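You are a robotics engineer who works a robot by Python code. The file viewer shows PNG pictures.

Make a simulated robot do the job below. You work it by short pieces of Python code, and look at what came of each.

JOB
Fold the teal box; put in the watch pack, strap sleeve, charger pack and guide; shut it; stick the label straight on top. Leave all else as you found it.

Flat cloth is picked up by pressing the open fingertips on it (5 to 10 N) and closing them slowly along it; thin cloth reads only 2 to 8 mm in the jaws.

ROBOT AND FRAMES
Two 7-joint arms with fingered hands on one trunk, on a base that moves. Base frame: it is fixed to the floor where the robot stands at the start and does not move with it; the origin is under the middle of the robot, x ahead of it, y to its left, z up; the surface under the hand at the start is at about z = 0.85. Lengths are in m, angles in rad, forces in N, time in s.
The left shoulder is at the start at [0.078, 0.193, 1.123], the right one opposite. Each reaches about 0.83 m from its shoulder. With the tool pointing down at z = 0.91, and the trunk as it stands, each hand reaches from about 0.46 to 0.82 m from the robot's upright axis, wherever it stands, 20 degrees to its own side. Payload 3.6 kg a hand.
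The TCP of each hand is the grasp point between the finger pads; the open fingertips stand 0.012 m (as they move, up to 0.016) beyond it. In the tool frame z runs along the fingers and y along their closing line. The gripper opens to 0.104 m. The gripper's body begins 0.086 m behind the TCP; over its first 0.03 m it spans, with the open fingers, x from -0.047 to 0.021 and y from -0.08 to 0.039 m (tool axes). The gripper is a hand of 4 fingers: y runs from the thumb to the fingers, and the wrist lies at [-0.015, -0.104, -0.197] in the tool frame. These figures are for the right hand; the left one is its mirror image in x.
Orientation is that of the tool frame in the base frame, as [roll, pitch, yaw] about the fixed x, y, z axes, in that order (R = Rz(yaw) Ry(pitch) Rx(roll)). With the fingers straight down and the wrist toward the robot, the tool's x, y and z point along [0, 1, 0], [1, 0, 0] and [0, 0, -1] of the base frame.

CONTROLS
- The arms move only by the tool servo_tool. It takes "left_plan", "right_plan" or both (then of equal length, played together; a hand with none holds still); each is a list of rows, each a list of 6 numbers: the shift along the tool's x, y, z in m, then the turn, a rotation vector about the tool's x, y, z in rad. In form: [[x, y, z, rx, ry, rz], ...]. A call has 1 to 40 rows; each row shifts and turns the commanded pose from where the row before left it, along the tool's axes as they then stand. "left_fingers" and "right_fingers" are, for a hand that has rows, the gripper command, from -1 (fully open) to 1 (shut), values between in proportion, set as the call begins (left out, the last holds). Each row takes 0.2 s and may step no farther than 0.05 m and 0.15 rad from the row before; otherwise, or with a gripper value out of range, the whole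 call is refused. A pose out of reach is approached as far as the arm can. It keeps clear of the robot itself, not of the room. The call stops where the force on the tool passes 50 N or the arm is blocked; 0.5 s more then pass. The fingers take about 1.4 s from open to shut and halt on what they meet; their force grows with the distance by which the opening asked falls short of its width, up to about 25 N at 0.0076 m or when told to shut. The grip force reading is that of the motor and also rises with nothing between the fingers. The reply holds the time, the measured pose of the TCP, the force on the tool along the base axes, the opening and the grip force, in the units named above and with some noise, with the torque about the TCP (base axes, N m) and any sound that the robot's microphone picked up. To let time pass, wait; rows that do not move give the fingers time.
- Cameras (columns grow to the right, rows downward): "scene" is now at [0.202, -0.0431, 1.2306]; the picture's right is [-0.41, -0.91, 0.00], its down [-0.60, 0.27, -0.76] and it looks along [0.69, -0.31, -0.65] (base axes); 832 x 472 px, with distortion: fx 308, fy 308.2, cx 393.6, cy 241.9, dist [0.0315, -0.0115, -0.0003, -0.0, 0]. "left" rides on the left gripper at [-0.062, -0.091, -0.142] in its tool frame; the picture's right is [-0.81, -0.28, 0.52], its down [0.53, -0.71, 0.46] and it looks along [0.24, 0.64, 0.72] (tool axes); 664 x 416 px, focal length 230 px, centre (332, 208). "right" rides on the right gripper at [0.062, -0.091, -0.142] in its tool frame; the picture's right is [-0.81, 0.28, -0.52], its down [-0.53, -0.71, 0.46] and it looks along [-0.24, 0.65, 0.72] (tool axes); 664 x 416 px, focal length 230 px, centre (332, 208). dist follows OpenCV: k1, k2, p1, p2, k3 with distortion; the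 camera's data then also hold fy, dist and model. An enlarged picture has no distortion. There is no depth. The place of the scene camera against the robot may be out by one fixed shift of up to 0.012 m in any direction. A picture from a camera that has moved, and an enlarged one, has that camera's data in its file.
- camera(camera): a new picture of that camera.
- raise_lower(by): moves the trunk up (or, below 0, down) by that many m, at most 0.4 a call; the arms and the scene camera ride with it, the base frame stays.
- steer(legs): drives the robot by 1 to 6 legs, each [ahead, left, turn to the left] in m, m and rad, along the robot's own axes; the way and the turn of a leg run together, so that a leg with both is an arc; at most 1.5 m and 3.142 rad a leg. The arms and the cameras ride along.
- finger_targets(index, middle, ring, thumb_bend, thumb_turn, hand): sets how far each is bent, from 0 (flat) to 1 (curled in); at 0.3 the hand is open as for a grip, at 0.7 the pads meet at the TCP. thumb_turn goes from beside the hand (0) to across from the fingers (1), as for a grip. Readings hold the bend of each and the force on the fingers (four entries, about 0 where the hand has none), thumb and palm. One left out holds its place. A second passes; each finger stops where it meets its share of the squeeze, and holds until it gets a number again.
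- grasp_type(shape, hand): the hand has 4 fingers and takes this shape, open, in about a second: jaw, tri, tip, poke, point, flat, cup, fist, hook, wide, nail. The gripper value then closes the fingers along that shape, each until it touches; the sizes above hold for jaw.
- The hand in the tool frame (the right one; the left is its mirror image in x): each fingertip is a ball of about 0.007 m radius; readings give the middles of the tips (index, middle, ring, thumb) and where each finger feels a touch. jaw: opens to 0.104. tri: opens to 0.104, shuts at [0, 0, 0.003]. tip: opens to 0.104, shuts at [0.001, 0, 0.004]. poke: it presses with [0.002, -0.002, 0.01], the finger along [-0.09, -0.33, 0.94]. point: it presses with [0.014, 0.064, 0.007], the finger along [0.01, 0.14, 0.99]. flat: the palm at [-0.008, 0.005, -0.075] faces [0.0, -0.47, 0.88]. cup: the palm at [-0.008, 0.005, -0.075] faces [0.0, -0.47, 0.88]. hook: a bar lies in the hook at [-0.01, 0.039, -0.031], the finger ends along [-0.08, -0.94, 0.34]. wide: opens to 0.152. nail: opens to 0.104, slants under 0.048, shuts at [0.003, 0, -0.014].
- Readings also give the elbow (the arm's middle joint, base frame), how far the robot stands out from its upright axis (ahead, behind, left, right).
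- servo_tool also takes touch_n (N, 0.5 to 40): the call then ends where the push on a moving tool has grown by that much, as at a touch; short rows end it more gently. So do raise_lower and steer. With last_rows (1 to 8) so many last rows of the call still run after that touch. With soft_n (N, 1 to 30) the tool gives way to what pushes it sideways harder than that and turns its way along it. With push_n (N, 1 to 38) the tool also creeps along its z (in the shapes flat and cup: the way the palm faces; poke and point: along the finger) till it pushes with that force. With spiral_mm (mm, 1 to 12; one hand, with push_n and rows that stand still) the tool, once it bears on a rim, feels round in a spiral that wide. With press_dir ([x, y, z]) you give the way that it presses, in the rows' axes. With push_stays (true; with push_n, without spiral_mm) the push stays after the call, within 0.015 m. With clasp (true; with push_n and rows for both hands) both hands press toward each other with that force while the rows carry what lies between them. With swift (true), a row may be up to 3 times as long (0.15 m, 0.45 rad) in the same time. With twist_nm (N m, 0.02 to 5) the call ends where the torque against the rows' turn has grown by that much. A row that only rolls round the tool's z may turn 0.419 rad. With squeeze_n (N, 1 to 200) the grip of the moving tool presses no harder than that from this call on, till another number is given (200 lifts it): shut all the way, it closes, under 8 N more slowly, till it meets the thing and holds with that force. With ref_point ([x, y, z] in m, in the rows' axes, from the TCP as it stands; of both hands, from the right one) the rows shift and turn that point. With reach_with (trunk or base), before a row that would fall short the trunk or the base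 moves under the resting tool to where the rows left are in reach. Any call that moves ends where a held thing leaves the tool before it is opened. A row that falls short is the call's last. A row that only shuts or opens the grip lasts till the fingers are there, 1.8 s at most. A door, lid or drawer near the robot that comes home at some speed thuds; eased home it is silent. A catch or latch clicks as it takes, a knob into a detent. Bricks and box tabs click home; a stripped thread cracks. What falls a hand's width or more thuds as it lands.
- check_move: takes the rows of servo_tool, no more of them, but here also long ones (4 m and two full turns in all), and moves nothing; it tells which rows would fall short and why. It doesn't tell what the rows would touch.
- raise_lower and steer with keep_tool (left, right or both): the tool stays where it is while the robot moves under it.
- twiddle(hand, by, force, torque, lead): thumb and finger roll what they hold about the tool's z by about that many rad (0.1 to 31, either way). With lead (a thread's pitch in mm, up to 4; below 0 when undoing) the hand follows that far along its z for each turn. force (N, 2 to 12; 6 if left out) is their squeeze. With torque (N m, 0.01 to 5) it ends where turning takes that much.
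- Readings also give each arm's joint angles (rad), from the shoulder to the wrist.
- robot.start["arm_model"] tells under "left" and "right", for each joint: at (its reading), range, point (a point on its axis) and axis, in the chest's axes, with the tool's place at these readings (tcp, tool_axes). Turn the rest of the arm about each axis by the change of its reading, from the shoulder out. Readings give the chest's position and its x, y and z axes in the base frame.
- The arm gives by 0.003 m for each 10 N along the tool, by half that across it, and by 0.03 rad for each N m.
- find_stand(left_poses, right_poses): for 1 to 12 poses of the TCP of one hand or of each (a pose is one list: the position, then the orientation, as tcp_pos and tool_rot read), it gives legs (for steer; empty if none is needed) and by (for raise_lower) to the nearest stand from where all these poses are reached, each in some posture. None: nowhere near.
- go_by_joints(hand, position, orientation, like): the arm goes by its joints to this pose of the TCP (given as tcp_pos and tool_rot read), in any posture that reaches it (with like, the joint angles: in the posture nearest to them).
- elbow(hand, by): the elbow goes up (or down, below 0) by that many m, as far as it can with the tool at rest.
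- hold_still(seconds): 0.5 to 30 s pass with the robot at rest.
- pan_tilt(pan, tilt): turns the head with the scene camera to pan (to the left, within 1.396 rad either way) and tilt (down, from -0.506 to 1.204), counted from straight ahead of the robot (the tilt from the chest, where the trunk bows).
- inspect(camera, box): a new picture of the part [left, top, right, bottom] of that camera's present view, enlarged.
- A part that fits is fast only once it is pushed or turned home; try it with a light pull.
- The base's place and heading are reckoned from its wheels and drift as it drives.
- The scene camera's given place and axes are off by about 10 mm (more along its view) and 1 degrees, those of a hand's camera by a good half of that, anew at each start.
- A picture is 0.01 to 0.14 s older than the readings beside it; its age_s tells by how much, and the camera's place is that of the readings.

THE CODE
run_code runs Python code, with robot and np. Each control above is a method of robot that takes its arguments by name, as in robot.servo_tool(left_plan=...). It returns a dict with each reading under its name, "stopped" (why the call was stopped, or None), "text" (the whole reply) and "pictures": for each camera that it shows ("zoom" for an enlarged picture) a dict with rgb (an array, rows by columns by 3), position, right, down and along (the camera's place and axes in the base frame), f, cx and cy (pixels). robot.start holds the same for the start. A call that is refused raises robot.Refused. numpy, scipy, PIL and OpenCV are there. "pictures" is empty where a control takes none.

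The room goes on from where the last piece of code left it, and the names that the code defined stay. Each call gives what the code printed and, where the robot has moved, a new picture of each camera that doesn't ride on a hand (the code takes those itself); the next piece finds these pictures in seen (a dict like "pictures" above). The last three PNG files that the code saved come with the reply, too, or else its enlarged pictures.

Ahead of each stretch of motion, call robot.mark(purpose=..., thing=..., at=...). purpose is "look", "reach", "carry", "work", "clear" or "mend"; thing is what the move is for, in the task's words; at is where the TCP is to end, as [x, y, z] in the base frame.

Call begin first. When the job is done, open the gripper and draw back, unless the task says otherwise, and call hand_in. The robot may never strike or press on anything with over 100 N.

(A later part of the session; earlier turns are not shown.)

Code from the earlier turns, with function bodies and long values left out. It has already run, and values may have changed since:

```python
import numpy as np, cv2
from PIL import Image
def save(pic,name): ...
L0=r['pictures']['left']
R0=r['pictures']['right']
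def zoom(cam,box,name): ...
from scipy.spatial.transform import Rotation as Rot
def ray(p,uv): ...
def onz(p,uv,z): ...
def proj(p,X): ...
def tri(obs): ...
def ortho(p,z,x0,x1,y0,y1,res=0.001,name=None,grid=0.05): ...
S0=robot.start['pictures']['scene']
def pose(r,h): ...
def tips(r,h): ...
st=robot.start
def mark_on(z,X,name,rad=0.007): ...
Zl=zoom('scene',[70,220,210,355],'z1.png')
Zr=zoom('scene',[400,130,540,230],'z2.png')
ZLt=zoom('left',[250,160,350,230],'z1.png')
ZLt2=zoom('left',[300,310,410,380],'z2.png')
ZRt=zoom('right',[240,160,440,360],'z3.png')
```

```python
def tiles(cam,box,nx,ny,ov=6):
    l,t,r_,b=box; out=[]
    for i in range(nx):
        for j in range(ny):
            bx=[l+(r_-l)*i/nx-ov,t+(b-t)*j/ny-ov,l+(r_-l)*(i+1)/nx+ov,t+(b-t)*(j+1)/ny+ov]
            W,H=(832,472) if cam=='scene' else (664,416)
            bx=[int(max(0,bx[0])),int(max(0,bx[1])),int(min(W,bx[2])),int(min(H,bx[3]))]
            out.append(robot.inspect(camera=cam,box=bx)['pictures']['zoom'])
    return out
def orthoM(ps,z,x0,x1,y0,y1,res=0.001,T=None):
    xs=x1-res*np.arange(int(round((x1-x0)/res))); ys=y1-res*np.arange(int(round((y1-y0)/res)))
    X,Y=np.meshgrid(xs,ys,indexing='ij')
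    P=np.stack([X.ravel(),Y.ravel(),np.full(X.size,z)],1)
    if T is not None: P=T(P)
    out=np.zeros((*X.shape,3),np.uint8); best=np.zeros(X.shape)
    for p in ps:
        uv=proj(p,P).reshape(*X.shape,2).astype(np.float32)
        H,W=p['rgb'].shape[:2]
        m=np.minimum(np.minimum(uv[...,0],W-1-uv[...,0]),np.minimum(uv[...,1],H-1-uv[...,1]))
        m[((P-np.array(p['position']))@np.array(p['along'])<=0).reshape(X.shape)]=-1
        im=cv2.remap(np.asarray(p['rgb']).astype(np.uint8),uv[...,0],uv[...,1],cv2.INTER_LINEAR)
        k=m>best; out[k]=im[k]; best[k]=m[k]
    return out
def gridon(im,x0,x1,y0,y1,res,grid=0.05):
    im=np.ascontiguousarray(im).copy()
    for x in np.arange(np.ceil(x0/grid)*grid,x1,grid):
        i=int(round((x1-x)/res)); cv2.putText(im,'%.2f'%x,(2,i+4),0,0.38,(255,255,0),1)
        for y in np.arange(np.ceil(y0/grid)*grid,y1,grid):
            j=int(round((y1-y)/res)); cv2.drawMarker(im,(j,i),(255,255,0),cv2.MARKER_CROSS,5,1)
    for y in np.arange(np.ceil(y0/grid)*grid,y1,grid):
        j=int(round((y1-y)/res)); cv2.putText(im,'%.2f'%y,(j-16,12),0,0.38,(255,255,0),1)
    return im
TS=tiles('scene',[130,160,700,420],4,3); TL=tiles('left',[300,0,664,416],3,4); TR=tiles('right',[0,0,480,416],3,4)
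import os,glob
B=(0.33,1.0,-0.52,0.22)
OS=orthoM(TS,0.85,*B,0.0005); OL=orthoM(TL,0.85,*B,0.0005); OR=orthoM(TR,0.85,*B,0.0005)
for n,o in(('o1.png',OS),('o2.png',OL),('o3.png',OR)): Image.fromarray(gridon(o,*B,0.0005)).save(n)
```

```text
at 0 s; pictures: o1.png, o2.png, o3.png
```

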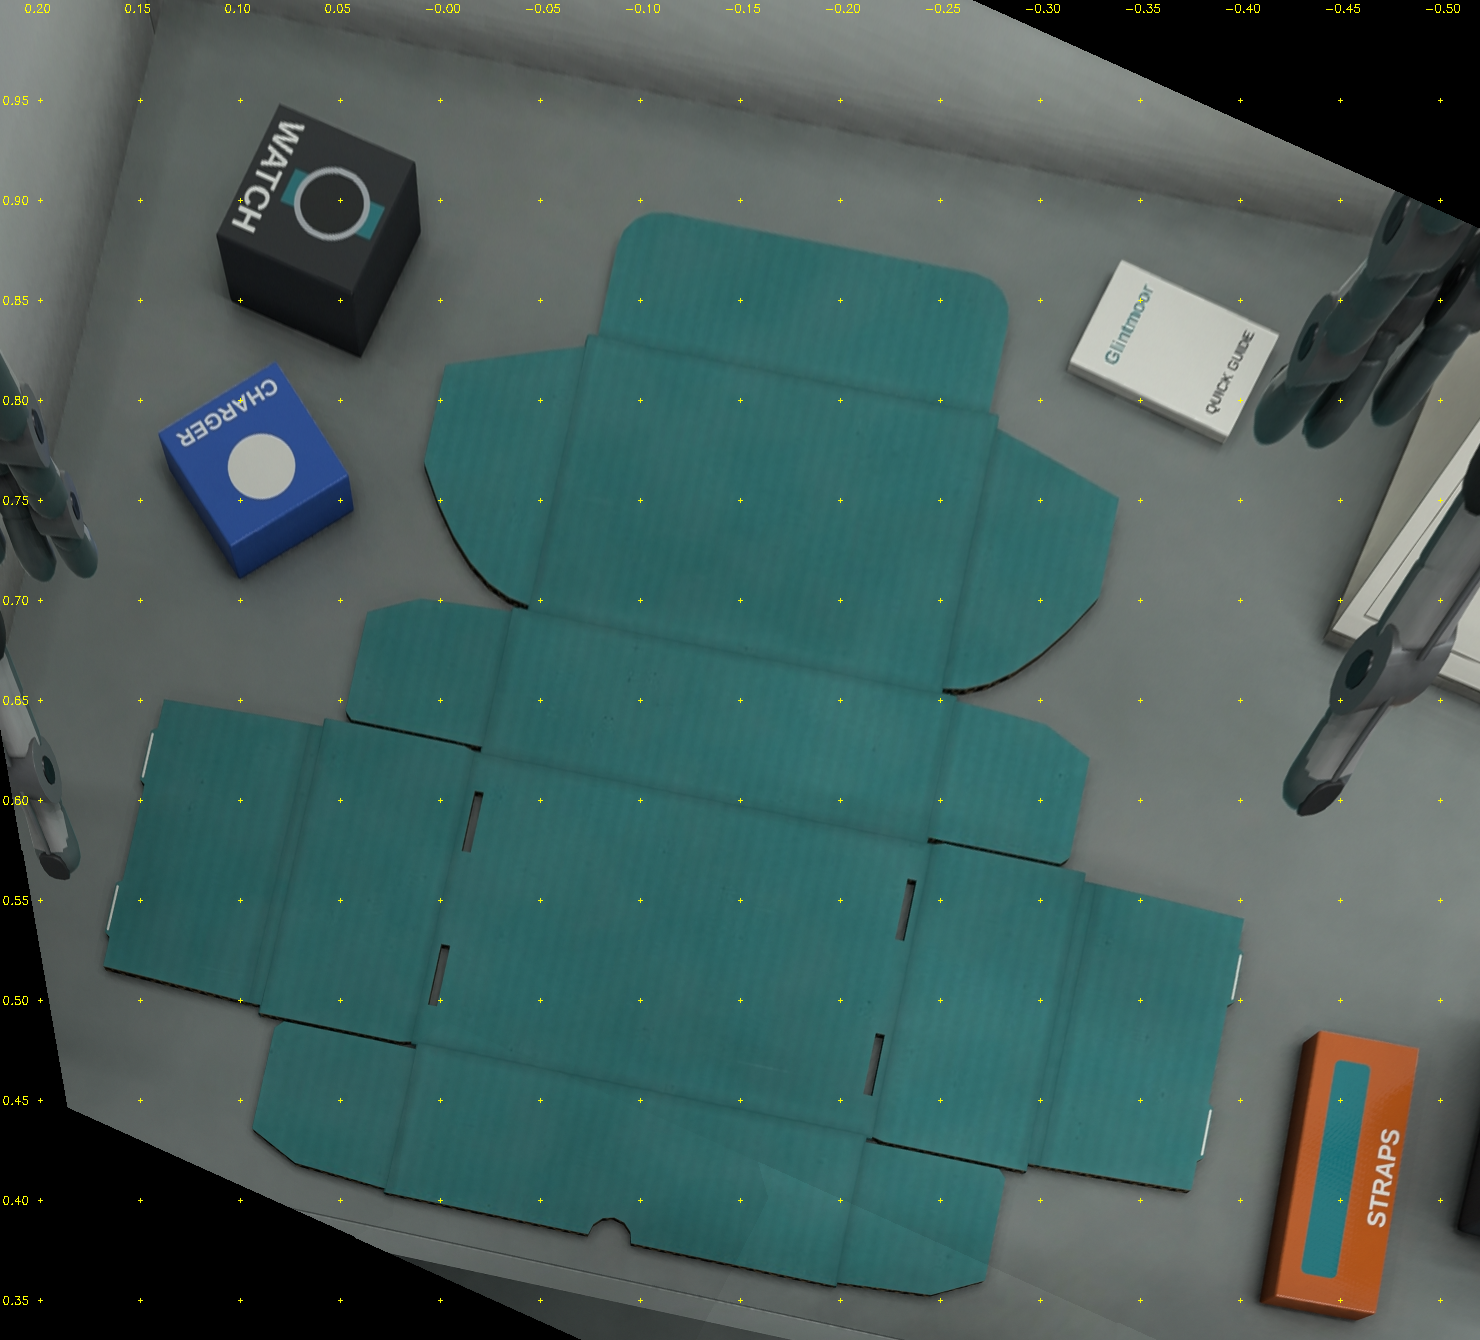

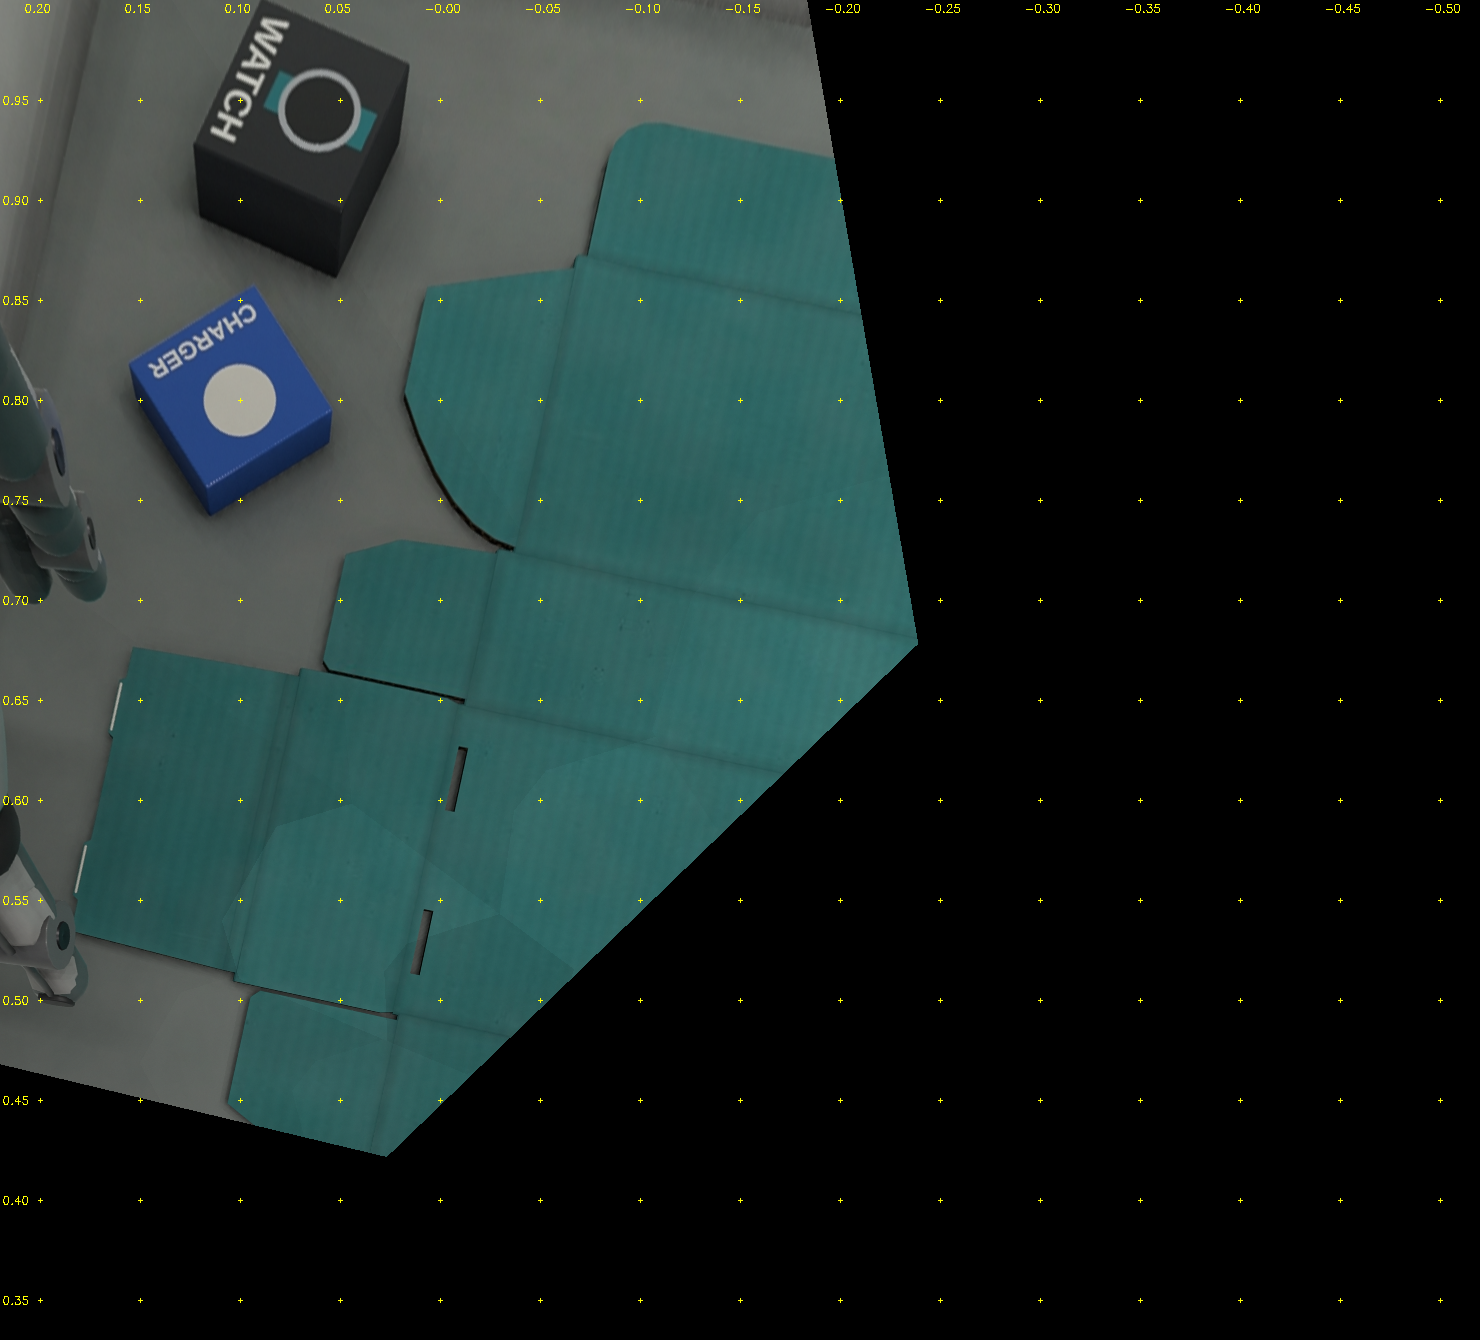

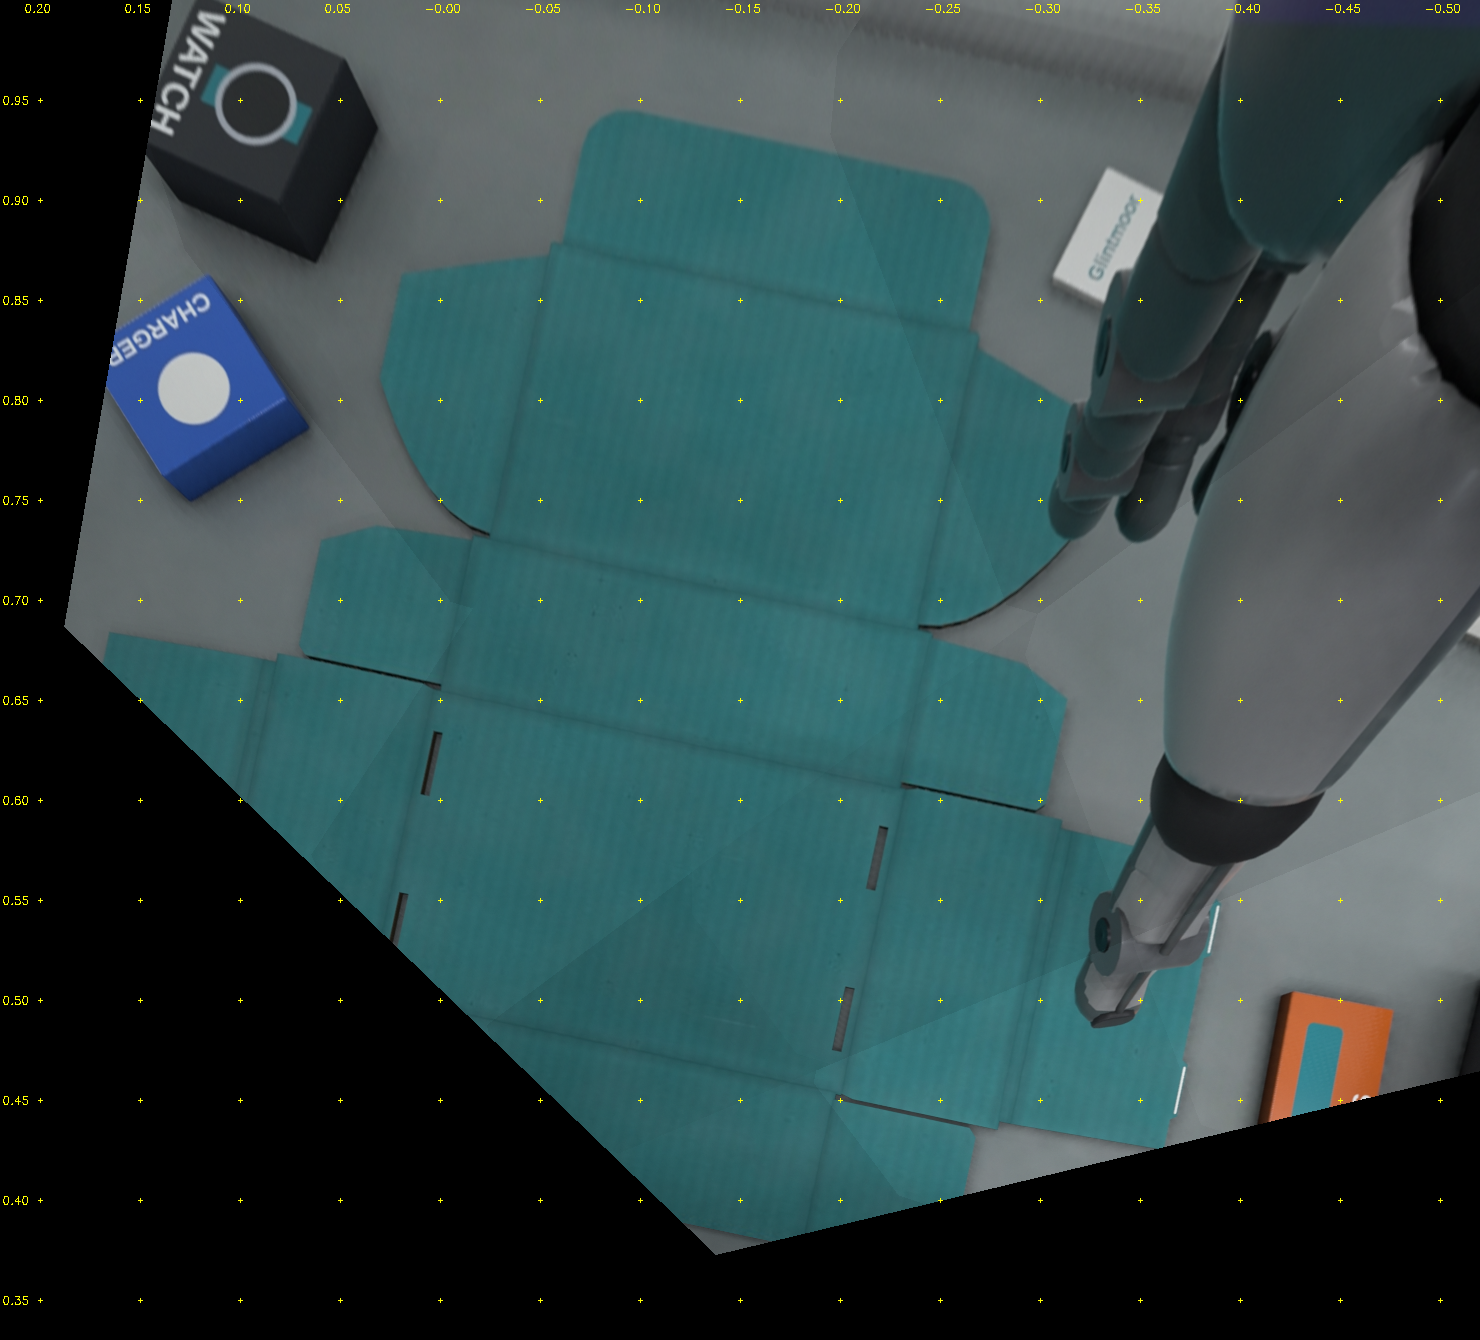

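```python
from scipy.optimize import least_squares
def opx(c,r): return np.array([1.0-r*0.0005,0.22-c*0.0005,0.85])
F=dict(
sLB=dict(S=(473,822),L=(458,779),R=(432,763)),sLF=dict(S=(439,975),L=(422,942)),sRB=dict(S=(906,910),R=(877,858)),sRF=dict(S=(874,1064),R=(843,1019)),
iLB=dict(S=(165,700),L=(134,647),R=(110,632)),iLF=dict(S=(105,967),L=(76,932)),oLB=dict(S=(325,718),L=(300,668),R=(278,653)),oLF=dict(S=(260,1013),L=(234,981)),
wLfar=dict(S=(446,365),L=(427,288),R=(402,274)),wLnear=dict(S=(425,463),L=(405,396),R=(380,377)),lidL=dict(S=(587,335),L=(577,256),R=(552,242)),lidR=dict(S=(998,414),R=(978,332)),
eBL=dict(S=(368,611),L=(345,554),R=(321,540)),eBR=dict(S=(1089,758),R=(1067,698)),oRB=dict(S=(1085,873),R=(1062,820)),oRF=dict(S=(1026,1171),R=(998,1129)),
iRF=dict(S=(1189,1190),R=(1164,1147)),tRF=dict(S=(1206,1132),R=(1180,1090)),tRB=dict(S=(1236,977),R=(1214,929)),tLB=dict(S=(148,755),L=(116,706)),tLF=dict(S=(113,907),L=(81,868)))
G=dict(watch=dict(S=(332,204),L=(319,110),R=(256,103)),charger=dict(S=(261,466),L=(240,400),R=(194,388)),guide=dict(S=(1123,261),R=(1108,167)),st1=dict(S=(1320,1031),R=(1294,992)),st2=dict(S=(1418,1049),R=(1393,1010)))
CAM0=dict(S=S0,L=L0,R=R0)
def axes(p):
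    M=np.stack([p['right'],p['down'],p['along']],1); U,_,V=np.linalg.svd(M); return U@V
def nrm(p,X):
    v=(np.asarray(X)-p['position'])@axes(p); return v[:2]/v[2]
def znrm(z,uv): return np.array([(uv[0]-z['cx'])/z['f'],(uv[1]-z['cy'])/z['f']])
tl,tr=tips(st,'left'),tips(st,'right')
K=[('S',znrm(Zl,(456,151)),tl[0],.0012),('S',znrm(Zl,(404,164)),tl[1],.0012),('S',znrm(Zl,(380,405)),tl[3],.002),
('S',znrm(Zr,(243,213)),tr[0],.0012),('S',znrm(Zr,(289,205)),tr[1],.0012),('S',znrm(Zr,(333,184)),tr[2],.0012),('S',znrm(Zr,(479,392)),tr[3],.002),
('L',znrm(ZLt,(459,242)),tl[0],.001),('L',znrm(ZLt,(373,302)),tl[1],.001),('L',znrm(ZLt,(273,340)),tl[2],.001),('L',znrm(ZLt2,(385,252)),tl[3],.002),
('R',znrm(ZRt,(339,69)),tr[0],.001),('R',znrm(ZRt,(369,90)),tr[1],.001),('R',znrm(ZRt,(259,358)),tr[3],.002)]
def cam_c(p,d):
    A=axes(p); return np.array(p['position'])+A@d[:3], A@Rot.from_rotvec(d[3:]).as_matrix()
fn=list(F);gn=list(G)
def resid(x,zprior=(0.852,0.02)):
    D=dict(S=x[:6],L=x[6:12],R=x[12:18]); z0=x[18]
    C={k:cam_c(CAM0[k],D[k]) for k in D}
    out=[]
    def e(k,n,X):
        v=(X-C[k][0])@C[k][1]; return (v[:2]/v[2]-n)*v[2]
    for i,n in enumerate(fn):
        X=np.r_[x[19+2*i:21+2*i],z0]
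        for k,cr in F[n].items(): out+=list(e(k,nrm(CAM0[k],opx(*cr)),X)/0.0005)
    o=19+2*len(fn)
    for i,n in enumerate(gn):
        X=x[o+3*i:o+3*i+3]
        for k,cr in G[n].items(): out+=list(e(k,nrm(CAM0[k],opx(*cr)),X)/0.0005)
    for k,n,X,s in K: out+=list(e(k,n,X)/s)
    out+=list(D['S']/np.array([.01,.01,.014,.015,.015,.015]))+list(D['L']/np.array([.005,.005,.007,.01,.01,.01]))+list(D['R']/np.array([.005,.005,.007,.01,.01,.01]))
    out.append((z0-zprior[0])/zprior[1])
    return np.array(out)
x0=np.r_[np.zeros(18),0.85,np.concatenate([opx(*F[n]['S'])[:2] for n in fn]),np.concatenate([opx(*G[n]['S']) for n in gn])]
sol=least_squares(resid,x0); x=sol.x
cov=np.linalg.inv(sol.jac.T@sol.jac); sd=np.sqrt(np.diag(cov))
print(sol.cost,len(sol.fun)); print(x[:18].reshape(3,6)); print(sd[:18].reshape(3,6)); print('z',x[18],sd[18])
for i,n in enumerate(fn): print(n,x[19+2*i:21+2*i],sd[19+2*i:21+2*i])
o=19+2*len(fn)
for i,n in enumerate(gn): print(n,x[o+3*i:o+3*i+3])
print(np.round(sol.fun[-19-2*len(K):],1))
```

```text
19.53152732805294 169
[[-0.0152 -0.0034  0.0063  0.0188 -0.0072  0.0107]
 [-0.0004 -0.0031  0.0096  0.0031 -0.0041  0.0003]
 [ 0.0007  0.0027  0.0033 -0.0022  0.0039  0.0009]]
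[[0.002  0.0012 0.001  0.0023 0.0036 0.0015]
 [0.0012 0.0007 0.0016 0.0028 0.005  0.0028]
 [0.0009 0.0008 0.0014 0.003  0.0026 0.0018]]
z 0.8516054716905588 0.0017889585555959451
sLB [ 0.6162 -0.0044] [0.0017 0.0005]
sLF [0.537  0.0128] [0.0014 0.0007]
sRB [ 0.5693 -0.2227] [0.0016 0.0009]
sRF [ 0.4902 -0.2057] [0.0013 0.0009]
iLB [0.681  0.1531] [0.002  0.0011]
iLF [0.5419 0.1817] [0.0014 0.0011]
oLB [0.6709 0.0714] [0.0019 0.0007]
oLF [0.5181 0.1037] [0.0013 0.0009]
wLfar [0.857  0.0098] [0.0031 0.0009]
wLnear [0.8051 0.0205] [0.0027 0.0008]
lidL [ 0.8727 -0.0634] [0.0032 0.0008]
lidR [ 0.8284 -0.2732] [0.003  0.0013]
eBL [0.7264 0.0498] [0.0022 0.0007]
eBR [ 0.6478 -0.3165] [0.002  0.0013]
oRB [ 0.5879 -0.3136] [0.0017 0.0012]
oRF [ 0.4358 -0.2815] [0.0012 0.0012]
iRF [ 0.4264 -0.3631] [0.0013 0.0015]
tRF [ 0.4548 -0.3714] [0.0014 0.0015]
tRB [ 0.534  -0.3884] [0.0016 0.0016]
tLB [0.6522 0.1616] [0.0019 0.0011]
tLF [0.5732 0.1786] [0.0015 0.0011]
watch [0.9118 0.0643 0.8684]
charger [0.7884 0.1008 0.8617]
guide [ 0.9039 -0.3361  0.855 ]
st1 [ 0.5013 -0.423   0.8581]
st2 [ 0.4927 -0.4717  0.8572]
[-0.7 -0.  -0.2  0.8 -0.7 -1.   0.8 -0.1  0.2  0.1  0.5  0.   0.3 -0.2  0.6 -0.5  0.9 -0.1 -0.4  0.5 -0.5 -1.4  0.2 -0.2 -0.8 -0.1 -0.1 -1.1 -1.5
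 -0.3  0.5  1.3 -0.5  0.7 -0.1 -0.6  1.4  0.3 -0.4  0.   0.1  0.5  0.5 -0.2  0.4  0.1 -0. ]
at 0 s; pictures: none, as the robot has not moved
```

```python
CAL=dict(scene=x[:6].copy(),left=x[6:12].copy(),right=x[12:18].copy())
def fix(p,cam):
    q=dict(p); pos,A=cam_c(p,CAL[cam]); q['position']=pos;q['right']=A[:,0];q['down']=A[:,1];q['along']=A[:,2]; return q
PT={n:x[19+2*i:21+2*i].copy() for i,n in enumerate(fn)}
c0=np.mean([PT[k] for k in('sLB','sLF','sRB','sRF')],0)
vv=PT['tLB']+PT['tLF']-PT['tRB']-PT['tRF']; th0=np.arctan2(-vv[0],vv[1]); print(c0,np.degrees(th0))
BOX=dict(c=c0.copy(),th=th0)
ZT=0.85
def Rb(): return Rot.from_euler('z',BOX['th']).as_matrix()
def b2w(P):
    P=np.asarray(P,float); return P@Rb().T+np.r_[BOX['c'],ZT]
def w2b(P):
    P=np.asarray(P,float); return (P-np.r_[BOX['c'],ZT])@Rb()
for n in fn: print(n,w2b(np.r_[PT[n],ZT])[:2])
TSf=[fix(p,'scene') for p in TS]
B=(-0.22,0.45,-0.37,0.37)
o=orthoM(TSf,0.0016,*B,0.0005,T=b2w); Image.fromarray(gridon(o,*B,0.0005)).save('o1.png')
B=(-0.3,0.6,-0.8,0.45)
o=orthoM([fix(S0,'scene')],0.0,*B,0.001,T=b2w); Image.fromarray(gridon(o,*B,0.001)).save('o2.png')
```

```text
[ 0.5532 -0.105 ] -12.137451702261579
sLB [0.0405 0.1116]
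sLF [-0.0406  0.1118]
sRB [ 0.0405 -0.1117]
sRF [-0.0404 -0.1117]
iLB [0.0706 0.2792]
iLF [-0.0713  0.278 ]
oLB [0.0779 0.1972]
oLF [-0.0782  0.1967]
wLfar [0.2728 0.1761]
wLnear [0.2199 0.1756]
lidL [0.3036 0.1078]
lidR [ 0.3045 -0.1066]
eBL [0.1368 0.1878]
eBR [ 0.1369 -0.1869]
oRB [ 0.0778 -0.1966]
oRF [-0.0777 -0.1972]
iRF [-0.0697 -0.279 ]
tRF [-0.0402 -0.2811]
tRB [ 0.0408 -0.2811]
tLB [0.0408 0.2814]
tLF [-0.0401  0.2814]
at 0 s; pictures: o1.png, o2.png
```

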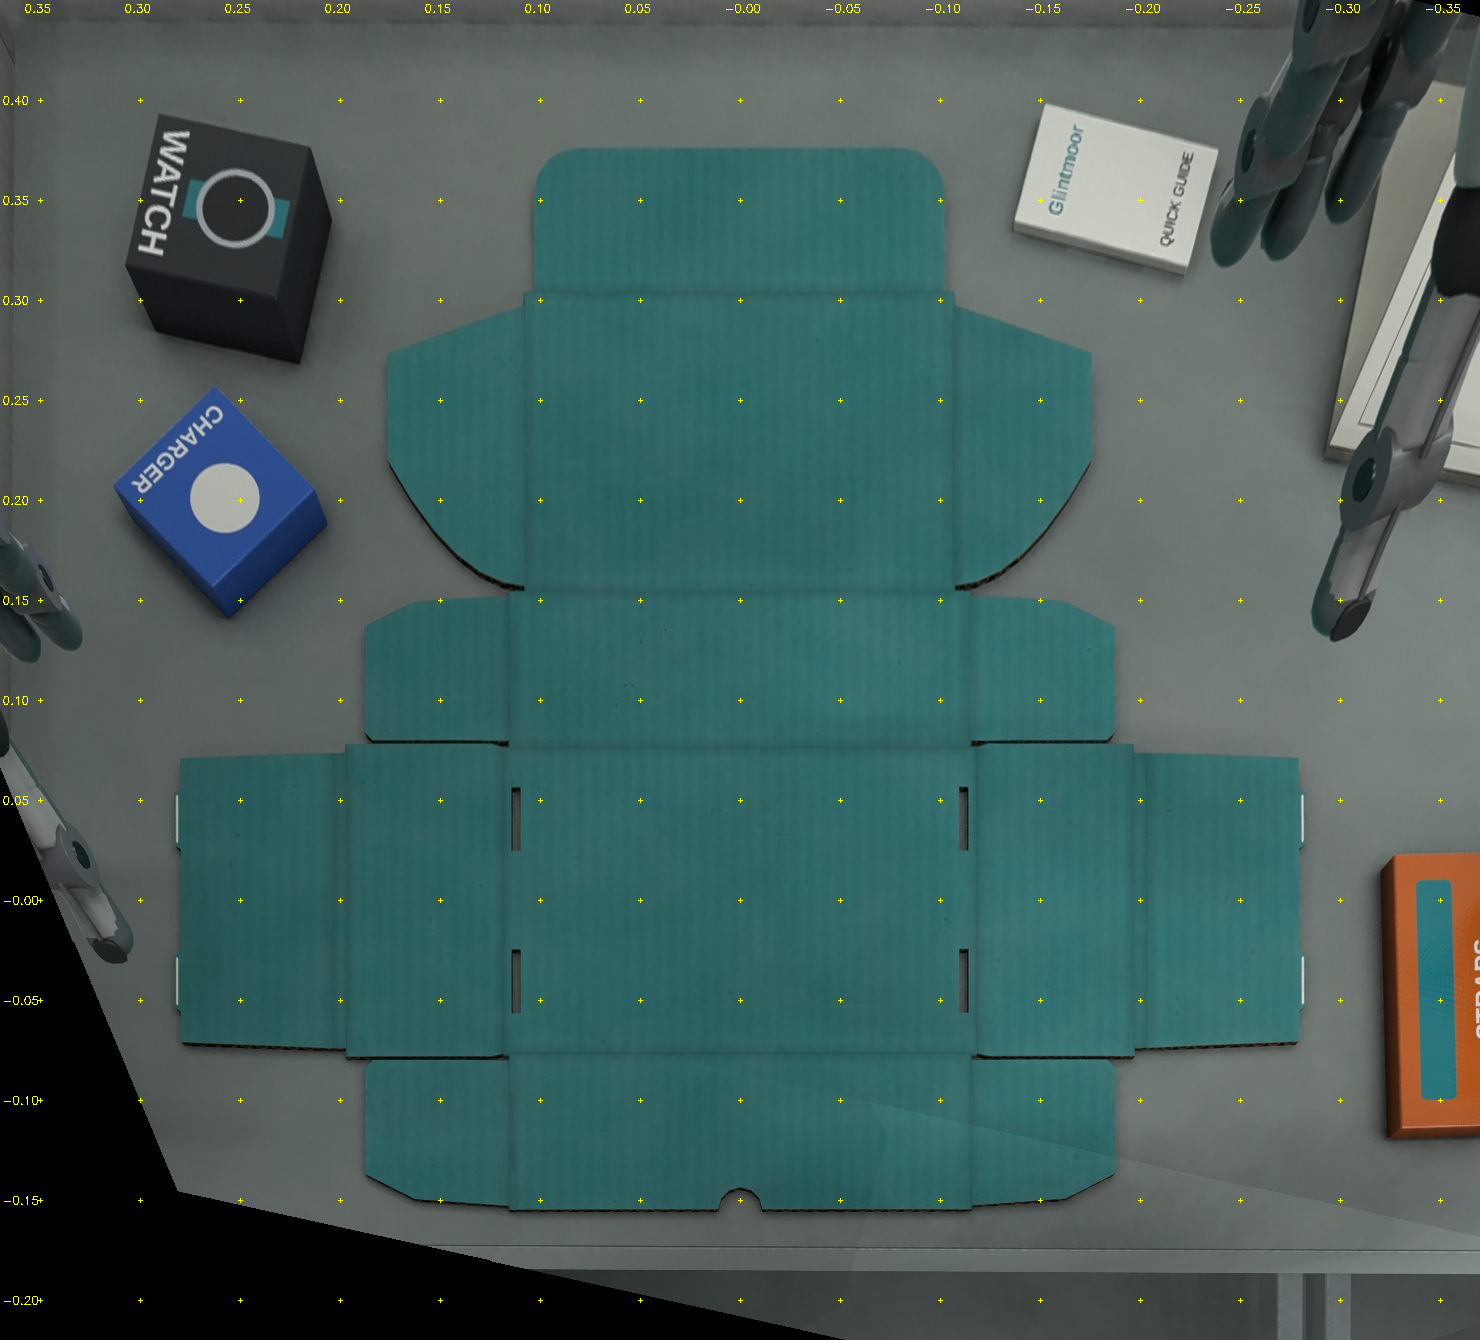

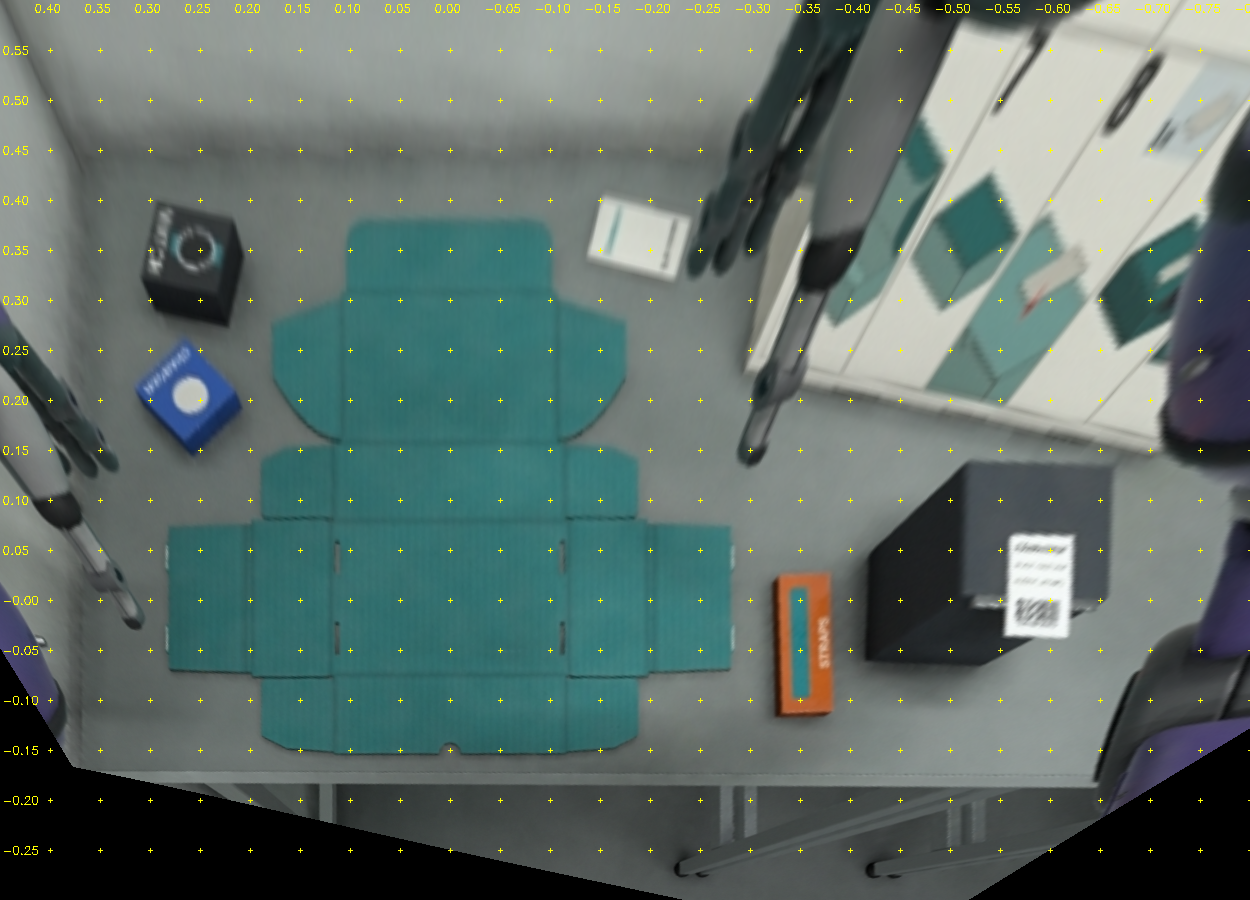

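```python
robot.mark(purpose='look',thing='room beside the teal box',at=list(st['left_tcp_pos']))
r=robot.pan_tilt(pan=0.75,tilt=0.35); print(r['text'])
print({k:v for k,v in r['pictures']['scene'].items() if k!='rgb'} if r['pictures'] else None)
```

```text
time_s: 1.8
left_tcp_pos: [0.5638, 0.1461, 0.9503]
left_tool_rot: [-3.141, -0.001, 1.571]
left_ft_force: [-0.4, 0.0, 0.5]
left_wrist_torque: [0.01, -0.01, -0.04]
left_finger_gap: 0.1037
left_grip_force: 0.0
left_shape: jaw
left_bend: [0.3, 0.3, 0.3, 0.3, 0.97]
left_finger forces: [0.0, 0.0, 0.0, 0.1, 0.1, 0.0]
left_fingertips: [[-0.0066, 0.0583, 0.0031], [0.0106, 0.0589, 0.0047], [0.0283, 0.0598, -0.0001], [-0.0002, -0.0589, 0.002]]
left_joint angles: [1.304, 0.237, -0.288, 1.963, 0.283, -1.99, 0.387]
left_elbow: [0.308, 0.2588, 0.9178]
right_tcp_pos: [0.5275, -0.2712, 1.0051]
right_tool_rot: [-3.141, 0.001, 1.57]
right_ft_force: [0.0, 0.0, 0.3]
right_wrist_torque: [0.0, -0.01, 0.03]
right_finger_gap: 0.1035
right_grip_force: 0.0
right_shape: jaw
right_bend: [0.3, 0.3, 0.3, 0.3, 0.97]
right_finger forces: [0.0, 0.1, 0.1, 0.0, 0.1, 0.0]
right_fingertips: [[0.006, 0.0581, 0.0028], [-0.0107, 0.0582, 0.004], [-0.0281, 0.0587, 0.0003], [0.0005, -0.0589, 0.0023]]
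right_joint angles: [1.555, 1.028, -0.579, 2.037, -2.091, 1.662, -2.447]
right_elbow: [0.2398, -0.4505, 1.0498]
trunk travel left (down, up): [-0.356, 0.181]
robot x, y, heading: [-0.0011, 0.0002, 0.003]
stands out: [0.639, 0.272, 0.321, 0.53]
chest position: [0.0606, -0.0008, 1.1334]
chest axes: [[0.8545, 0.0, -0.5195], [0.0, 1.0, 0.0], [0.5195, 0.0, 0.8545]]
head pan, tilt: [0.749, 0.349]
None
at 2 s; pictures: scene
```

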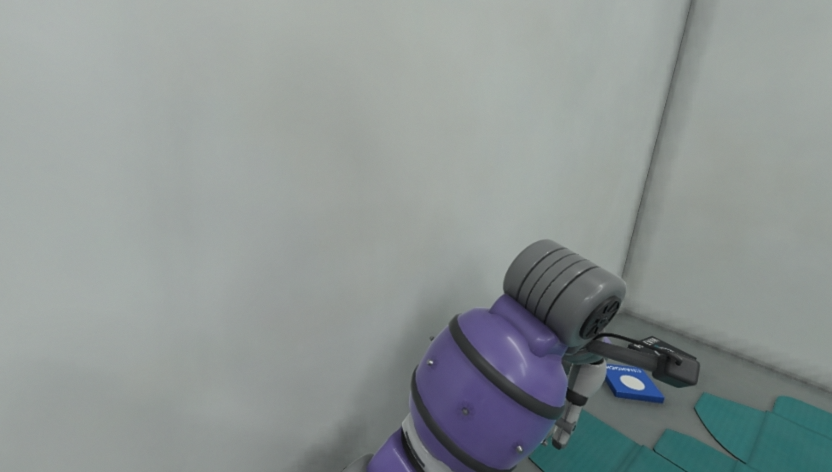

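```python
S0f=fix(S0,'scene')
for uv in[(597,440),(742,402),(612,440)]:
    P=onz(S0f,uv,0.0); print(uv,P,w2b(P))
AM=robot.start['arm_model']
def fk(h,q,full=False):
    m=AM[h]; T=np.eye(4); pts=[];axs=[]
    for i in range(7):
        a=np.array(m['axis'][i]);a=a/np.linalg.norm(a);p=np.array(m['point'][i])
        pts.append(T[:3,:3]@p+T[:3,3]);axs.append(T[:3,:3]@a)
        R=Rot.from_rotvec(a*(q[i]-m['at'][i])).as_matrix(); E=np.eye(4);E[:3,:3]=R;E[:3,3]=p-R@p; T=T@E
    tcp=T[:3,:3]@np.array(m['tcp'])+T[:3,3]; R=T[:3,:3]@np.array(m['tool_axes']).T
    return (tcp,R,np.array(pts),np.array(axs)) if full else (tcp,R)
def chest(r): return np.array(r['chest position']),np.array(r['chest axes']).T
cp,cR=chest(st)
for h in('left','right'):
    t,R,pts,axs=fk(h,st[h+'_joint angles'],True); print(h,cR@t+cp,st[h+'_tcp_pos']); print(pts@cR.T+cp); print(w2b(pts@cR.T+cp))
    p_,R_=pose(st,h); print('in tool',(pts@cR.T+cp-p_)@R_, (axs@cR.T)@R_)
r=robot.check_move(right_plan=[[0.1,-0.1,0.13,0,0,0]]); print(r)
print(robot.find_stand(left_poses=[[0.91,0.07,0.87,-3.14,0,1.57]]))
Sw=fix(seen['scene'],'scene'); print({k:v for k,v in seen['scene'].items() if k!='rgb'})
print(w2b(onz(Sw,(622,300),0.85)))
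```

```text
(597, 440) [ 0.2924 -0.8225  0.    ] [-0.1041 -0.7563 -0.85  ]
(742, 402) [ 0.16   -1.4205  0.    ] [-0.1078 -1.3688 -0.85  ]
(612, 440) [ 0.2715 -0.8692  0.    ] [-0.1147 -0.8063 -0.85  ]
left [0.5626 0.146  0.9513] [0.5638, 0.1461, 0.9503]
[[0.0777 0.1238 1.123 ]
 [0.0777 0.1918 1.123 ]
 [0.1403 0.2138 1.0569]
 [0.3078 0.257  0.9205]
 [0.3737 0.2284 0.9851]
 [0.4581 0.1609 1.1485]
 [0.4912 0.1609 1.1045]]
[[-0.513   0.1237  0.273 ]
 [-0.5273  0.1902  0.273 ]
 [-0.4707  0.2248  0.2069]
 [-0.316   0.3023  0.0705]
 [-0.2456  0.2882  0.1351]
 [-0.1488  0.24    0.2985]
 [-0.1165  0.2469  0.2545]]
in tool [[-0.022  -0.4862 -0.1724]
 [ 0.046  -0.4862 -0.1724]
 [ 0.0679 -0.4236 -0.1063]
 [ 0.1109 -0.256   0.03  ]
 [ 0.0824 -0.1901 -0.0346]
 [ 0.015  -0.1058 -0.1981]
 [ 0.015  -0.0727 -0.1542]] [[-1.     -0.0002 -0.001 ]
 [ 0.0005  0.726  -0.6877]
 [-0.2339 -0.6686 -0.7059]
 [-0.9324 -0.0516  0.3578]
 [ 0.3441 -0.4301  0.8347]
 [-0.9262 -0.3012  0.2267]
 [ 0.0006 -0.6024 -0.7982]]
right [ 0.5258 -0.2724  1.0058] [0.5275, -0.2712, 1.0051]
[[ 0.0777 -0.1254  1.123 ]
 [ 0.0777 -0.1934  1.123 ]
 [ 0.1186 -0.2735  1.0972]
 [ 0.2386 -0.4523  1.0505]
 [ 0.3123 -0.4122  1.0985]
 [ 0.4212 -0.2873  1.2029]
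 [ 0.4544 -0.2873  1.1591]]
[[-0.4606 -0.1199  0.273 ]
 [-0.4463 -0.1864  0.273 ]
 [-0.3895 -0.2561  0.2472]
 [-0.2345 -0.4057  0.2005]
 [-0.171  -0.351   0.2485]
 [-0.0907 -0.206   0.3529]
 [-0.0583 -0.1991  0.3091]]
in tool [[ 0.1453 -0.45   -0.1178]
 [ 0.0773 -0.4499 -0.1177]
 [-0.0027 -0.409  -0.0918]
 [-0.1814 -0.2888 -0.0451]
 [-0.1413 -0.2152 -0.0931]
 [-0.0164 -0.1064 -0.1978]
 [-0.0164 -0.0732 -0.1539]] [[-1.      0.0008  0.001 ]
 [ 0.0004 -0.5325  0.8465]
 [-0.8557  0.4379  0.2758]
 [-0.4334 -0.3151 -0.8443]
 [ 0.6372  0.5553 -0.5344]
 [ 0.7684 -0.5112  0.3851]
 [ 0.0011  0.6028  0.798 ]]
{'stopped': None, 'text': 'every row is in reach\nright fingertips at the last pose, as now bent (base frame): [[0.485, -0.165, 0.872], [0.486, -0.182, 0.871], [0.486, -0.199, 0.875], [0.368, -0.171, 0.873]]', 'every row is in reach': '', 'right fingertips at the last pose, as now bent (base frame)': [[0.485, -0.165, 0.872], [0.486, -0.182, 0.871], [0.486, -0.199, 0.875], [0.368, -0.171, 0.873]], 'pictures': {}}
{'stopped': None, 'text': 'legs: [[0.3, 0.0, 0.0]]\nby: 0.0', 'legs': [[0.3, 0.0, 0.0]], 'by': 0.0, 'pictures': {}}
{'position': array([0.1931, 0.0807, 1.2715]), 'right': array([ 0.6808, -0.7324,  0.    ]), 'down': array([-0.2511, -0.2334, -0.9394]), 'along': array([ 0.6881,  0.6396, -0.3428]), 'f': 308.0, 'cx': 393.6, 'cy': 241.9, 'fy': 308.2, 'dist': array([ 0.0315, -0.0115, -0.0003, -0.    ,  0.    ]), 'model': 'radial', 'age_s': 0.032}
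[0.5119 0.3802 0.    ]
at 2 s; pictures: scene
```

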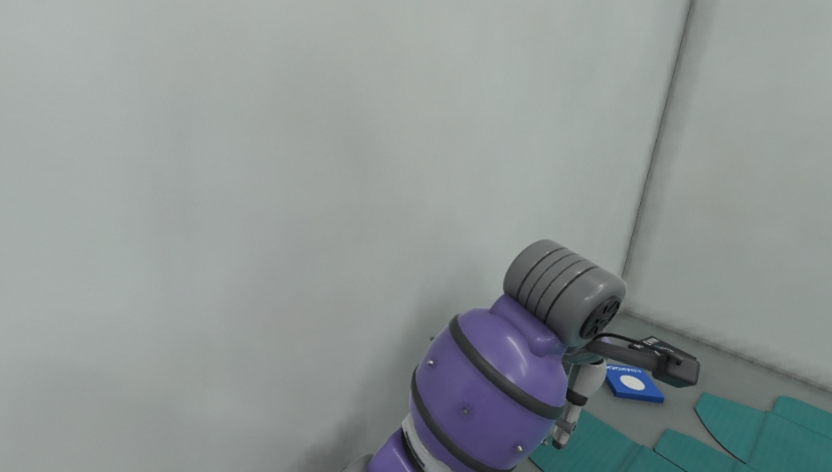

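```python
def brief(r,hs=('left','right')):
    if r.get('stopped'): print('STOPPED:',r['stopped'])
    for k in r:
        if 'sound' in k or 'heard' in k or 'micro' in k: print('SOUND',k,r[k])
    for h in hs:
        if h+'_tcp_pos' in r:
            print(h,'tcp(b)',w2b(r[h+'_tcp_pos']),'F(b)',np.round(np.array(r[h+'_ft_force'])@Rb(),1),'gap',r[h+'_finger_gap'],'ff',r[h+'_finger forces'],'elbow(b)',np.round(w2b(r[h+'_elbow']),3),'q',r[h+'_joint angles'])
robot.mark(purpose='reach',thing='teal box',at=[0.564,0.046,1.1])
r=robot.steer(legs=[[0,-0.10,0]]); print(r['text'])
r=robot.raise_lower(by=0.15); print(r['text'])
r=robot.pan_tilt(pan=-0.3,tilt=0.8); brief(r); cur=r
```

```text
time_s: 3.7
left_tcp_pos: [0.563, 0.047, 0.9508]
left_tool_rot: [-3.141, -0.001, 1.571]
left_ft_force: [-0.7, 0.6, 0.2]
left_wrist_torque: [0.02, 0.02, -0.02]
left_finger_gap: 0.1037
left_grip_force: 0.0
left_shape: jaw
left_bend: [0.3, 0.3, 0.3, 0.3, 0.97]
left_finger forces: [0.0, 0.1, 0.0, 0.0, 0.0, 0.0]
left_fingertips: [[-0.0066, 0.0583, 0.0031], [0.0106, 0.0589, 0.0047], [0.0283, 0.0598, -0.0001], [-0.0002, -0.0589, 0.002]]
left_joint angles: [1.304, 0.237, -0.288, 1.963, 0.283, -1.99, 0.387]
left_elbow: [0.3071, 0.1573, 0.9225]
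right_tcp_pos: [0.5259, -0.3719, 1.0052]
right_tool_rot: [-3.141, 0.001, 1.57]
right_ft_force: [-0.1, 0.6, 0.2]
right_wrist_torque: [-0.02, 0.01, 0.01]
right_finger_gap: 0.1035
right_grip_force: 0.0
right_shape: jaw
right_bend: [0.3, 0.3, 0.3, 0.3, 0.97]
right_finger forces: [0.0, 0.0, 0.0, 0.0, 0.0, 0.0]
right_fingertips: [[0.006, 0.0581, 0.0028], [-0.0107, 0.0582, 0.004], [-0.0281, 0.0587, 0.0003], [0.0005, -0.0589, 0.0023]]
right_joint angles: [1.555, 1.028, -0.579, 2.037, -2.091, 1.662, -2.447]
right_elbow: [0.2353, -0.5501, 1.0483]
trunk travel left (down, up): [-0.356, 0.181]
robot x, y, heading: [-0.0009, -0.1003, -0.001]
stands out: [0.639, 0.272, 0.32, 0.53]
chest position: [0.0612, -0.1009, 1.1334]
chest axes: [[0.8545, 0.0003, -0.5195], [-0.0002, 1.0, 0.0002], [0.5195, -0.0001, 0.8545]]
head pan, tilt: [0.749, 0.349]
time_s: 6.0
left_tcp_pos: [0.5628, 0.0459, 1.0997]
left_tool_rot: [-3.138, 0.001, 1.571]
left_ft_force: [-0.2, 0.5, -0.2]
left_wrist_torque: [0.04, 0.05, 0.0]
left_finger_gap: 0.1036
left_grip_force: 0.0
left_shape: jaw
left_bend: [0.3, 0.3, 0.3, 0.3, 0.97]
left_finger forces: [0.1, 0.0, 0.0, 0.1, 0.0, 0.1]
left_fingertips: [[-0.0066, 0.0583, 0.0031], [0.0106, 0.0589, 0.0047], [0.0283, 0.0598, -0.0001], [-0.0002, -0.0589, 0.002]]
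left_joint angles: [1.063, 0.195, -0.284, 1.74, 0.244, -1.847, 0.323]
left_elbow: [0.2744, 0.143, 1.0928]
right_tcp_pos: [0.5251, -0.3724, 1.1528]
right_tool_rot: [-3.14, 0.001, 1.572]
right_ft_force: [0.0, -0.8, 0.3]
right_wrist_torque: [-0.03, -0.02, 0.03]
right_finger_gap: 0.1037
right_grip_force: 0.1
right_shape: jaw
right_bend: [0.3, 0.3, 0.3, 0.3, 0.97]
right_finger forces: [0.0, 0.1, 0.1, 0.1, 0.1, 0.0]
right_fingertips: [[0.006, 0.0581, 0.0028], [-0.0107, 0.0582, 0.004], [-0.0281, 0.0587, 0.0003], [0.0005, -0.0589, 0.0023]]
right_joint angles: [1.45, 1.004, -0.86, 1.841, -2.087, 1.501, -2.473]
right_elbow: [0.2093, -0.5429, 1.2373]
trunk travel left (down, up): [-0.506, 0.031]
robot x, y, heading: [-0.0008, -0.1005, -0.001]
stands out: [0.64, 0.26, 0.307, 0.521]
chest position: [0.0095, -0.1001, 1.2878]
chest axes: [[0.9694, 0.0002, -0.2455], [-0.0002, 1.0, 0.0], [0.2455, 0.0, 0.9694]]
head pan, tilt: [0.749, 0.351]
left tcp(b) [-0.0218  0.1501  0.2509] F(b) [-1.2 -0.3 -0.2] gap 0.1036 ff [0.1, 0.0, 0.1, 0.1, 0.0, 0.1] elbow(b) [-0.325  0.184  0.243] q [1.065, 0.195, -0.284, 1.742, 0.244, -1.847, 0.323]
right tcp(b) [ 0.0286 -0.2666  0.3056] F(b) [ 1.5 -0.1  0.4] gap 0.1037 ff [0.0, 0.0, 0.1, 0.0, 0.0, 0.0] elbow(b) [-0.245 -0.502  0.384] q [1.45, 1.004, -0.86, 1.843, -2.087, 1.503, -2.473]
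at 8 s; pictures: scene
```

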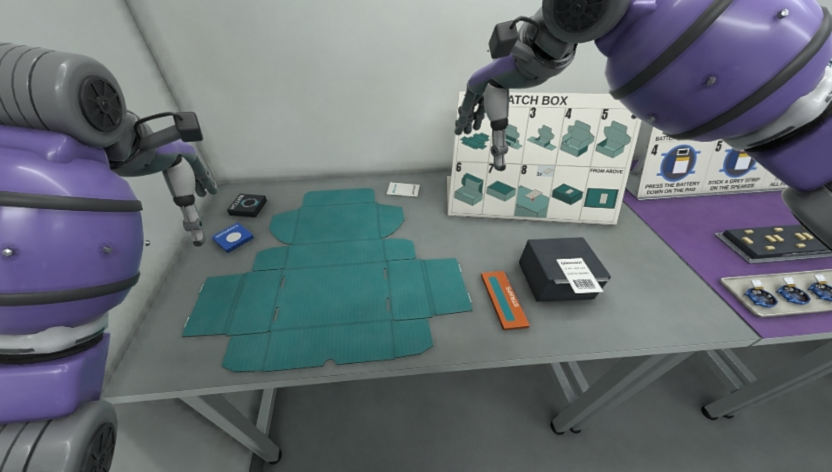

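```python
z=zoom('scene',[445,85,645,228],'z1.png')
z=zoom('scene',[500,100,640,170],'z2.png')
z=zoom('scene',[500,160,630,225],'z3.png')
```

```text
at 8 s; pictures: z1.png, z2.png, z3.png
```

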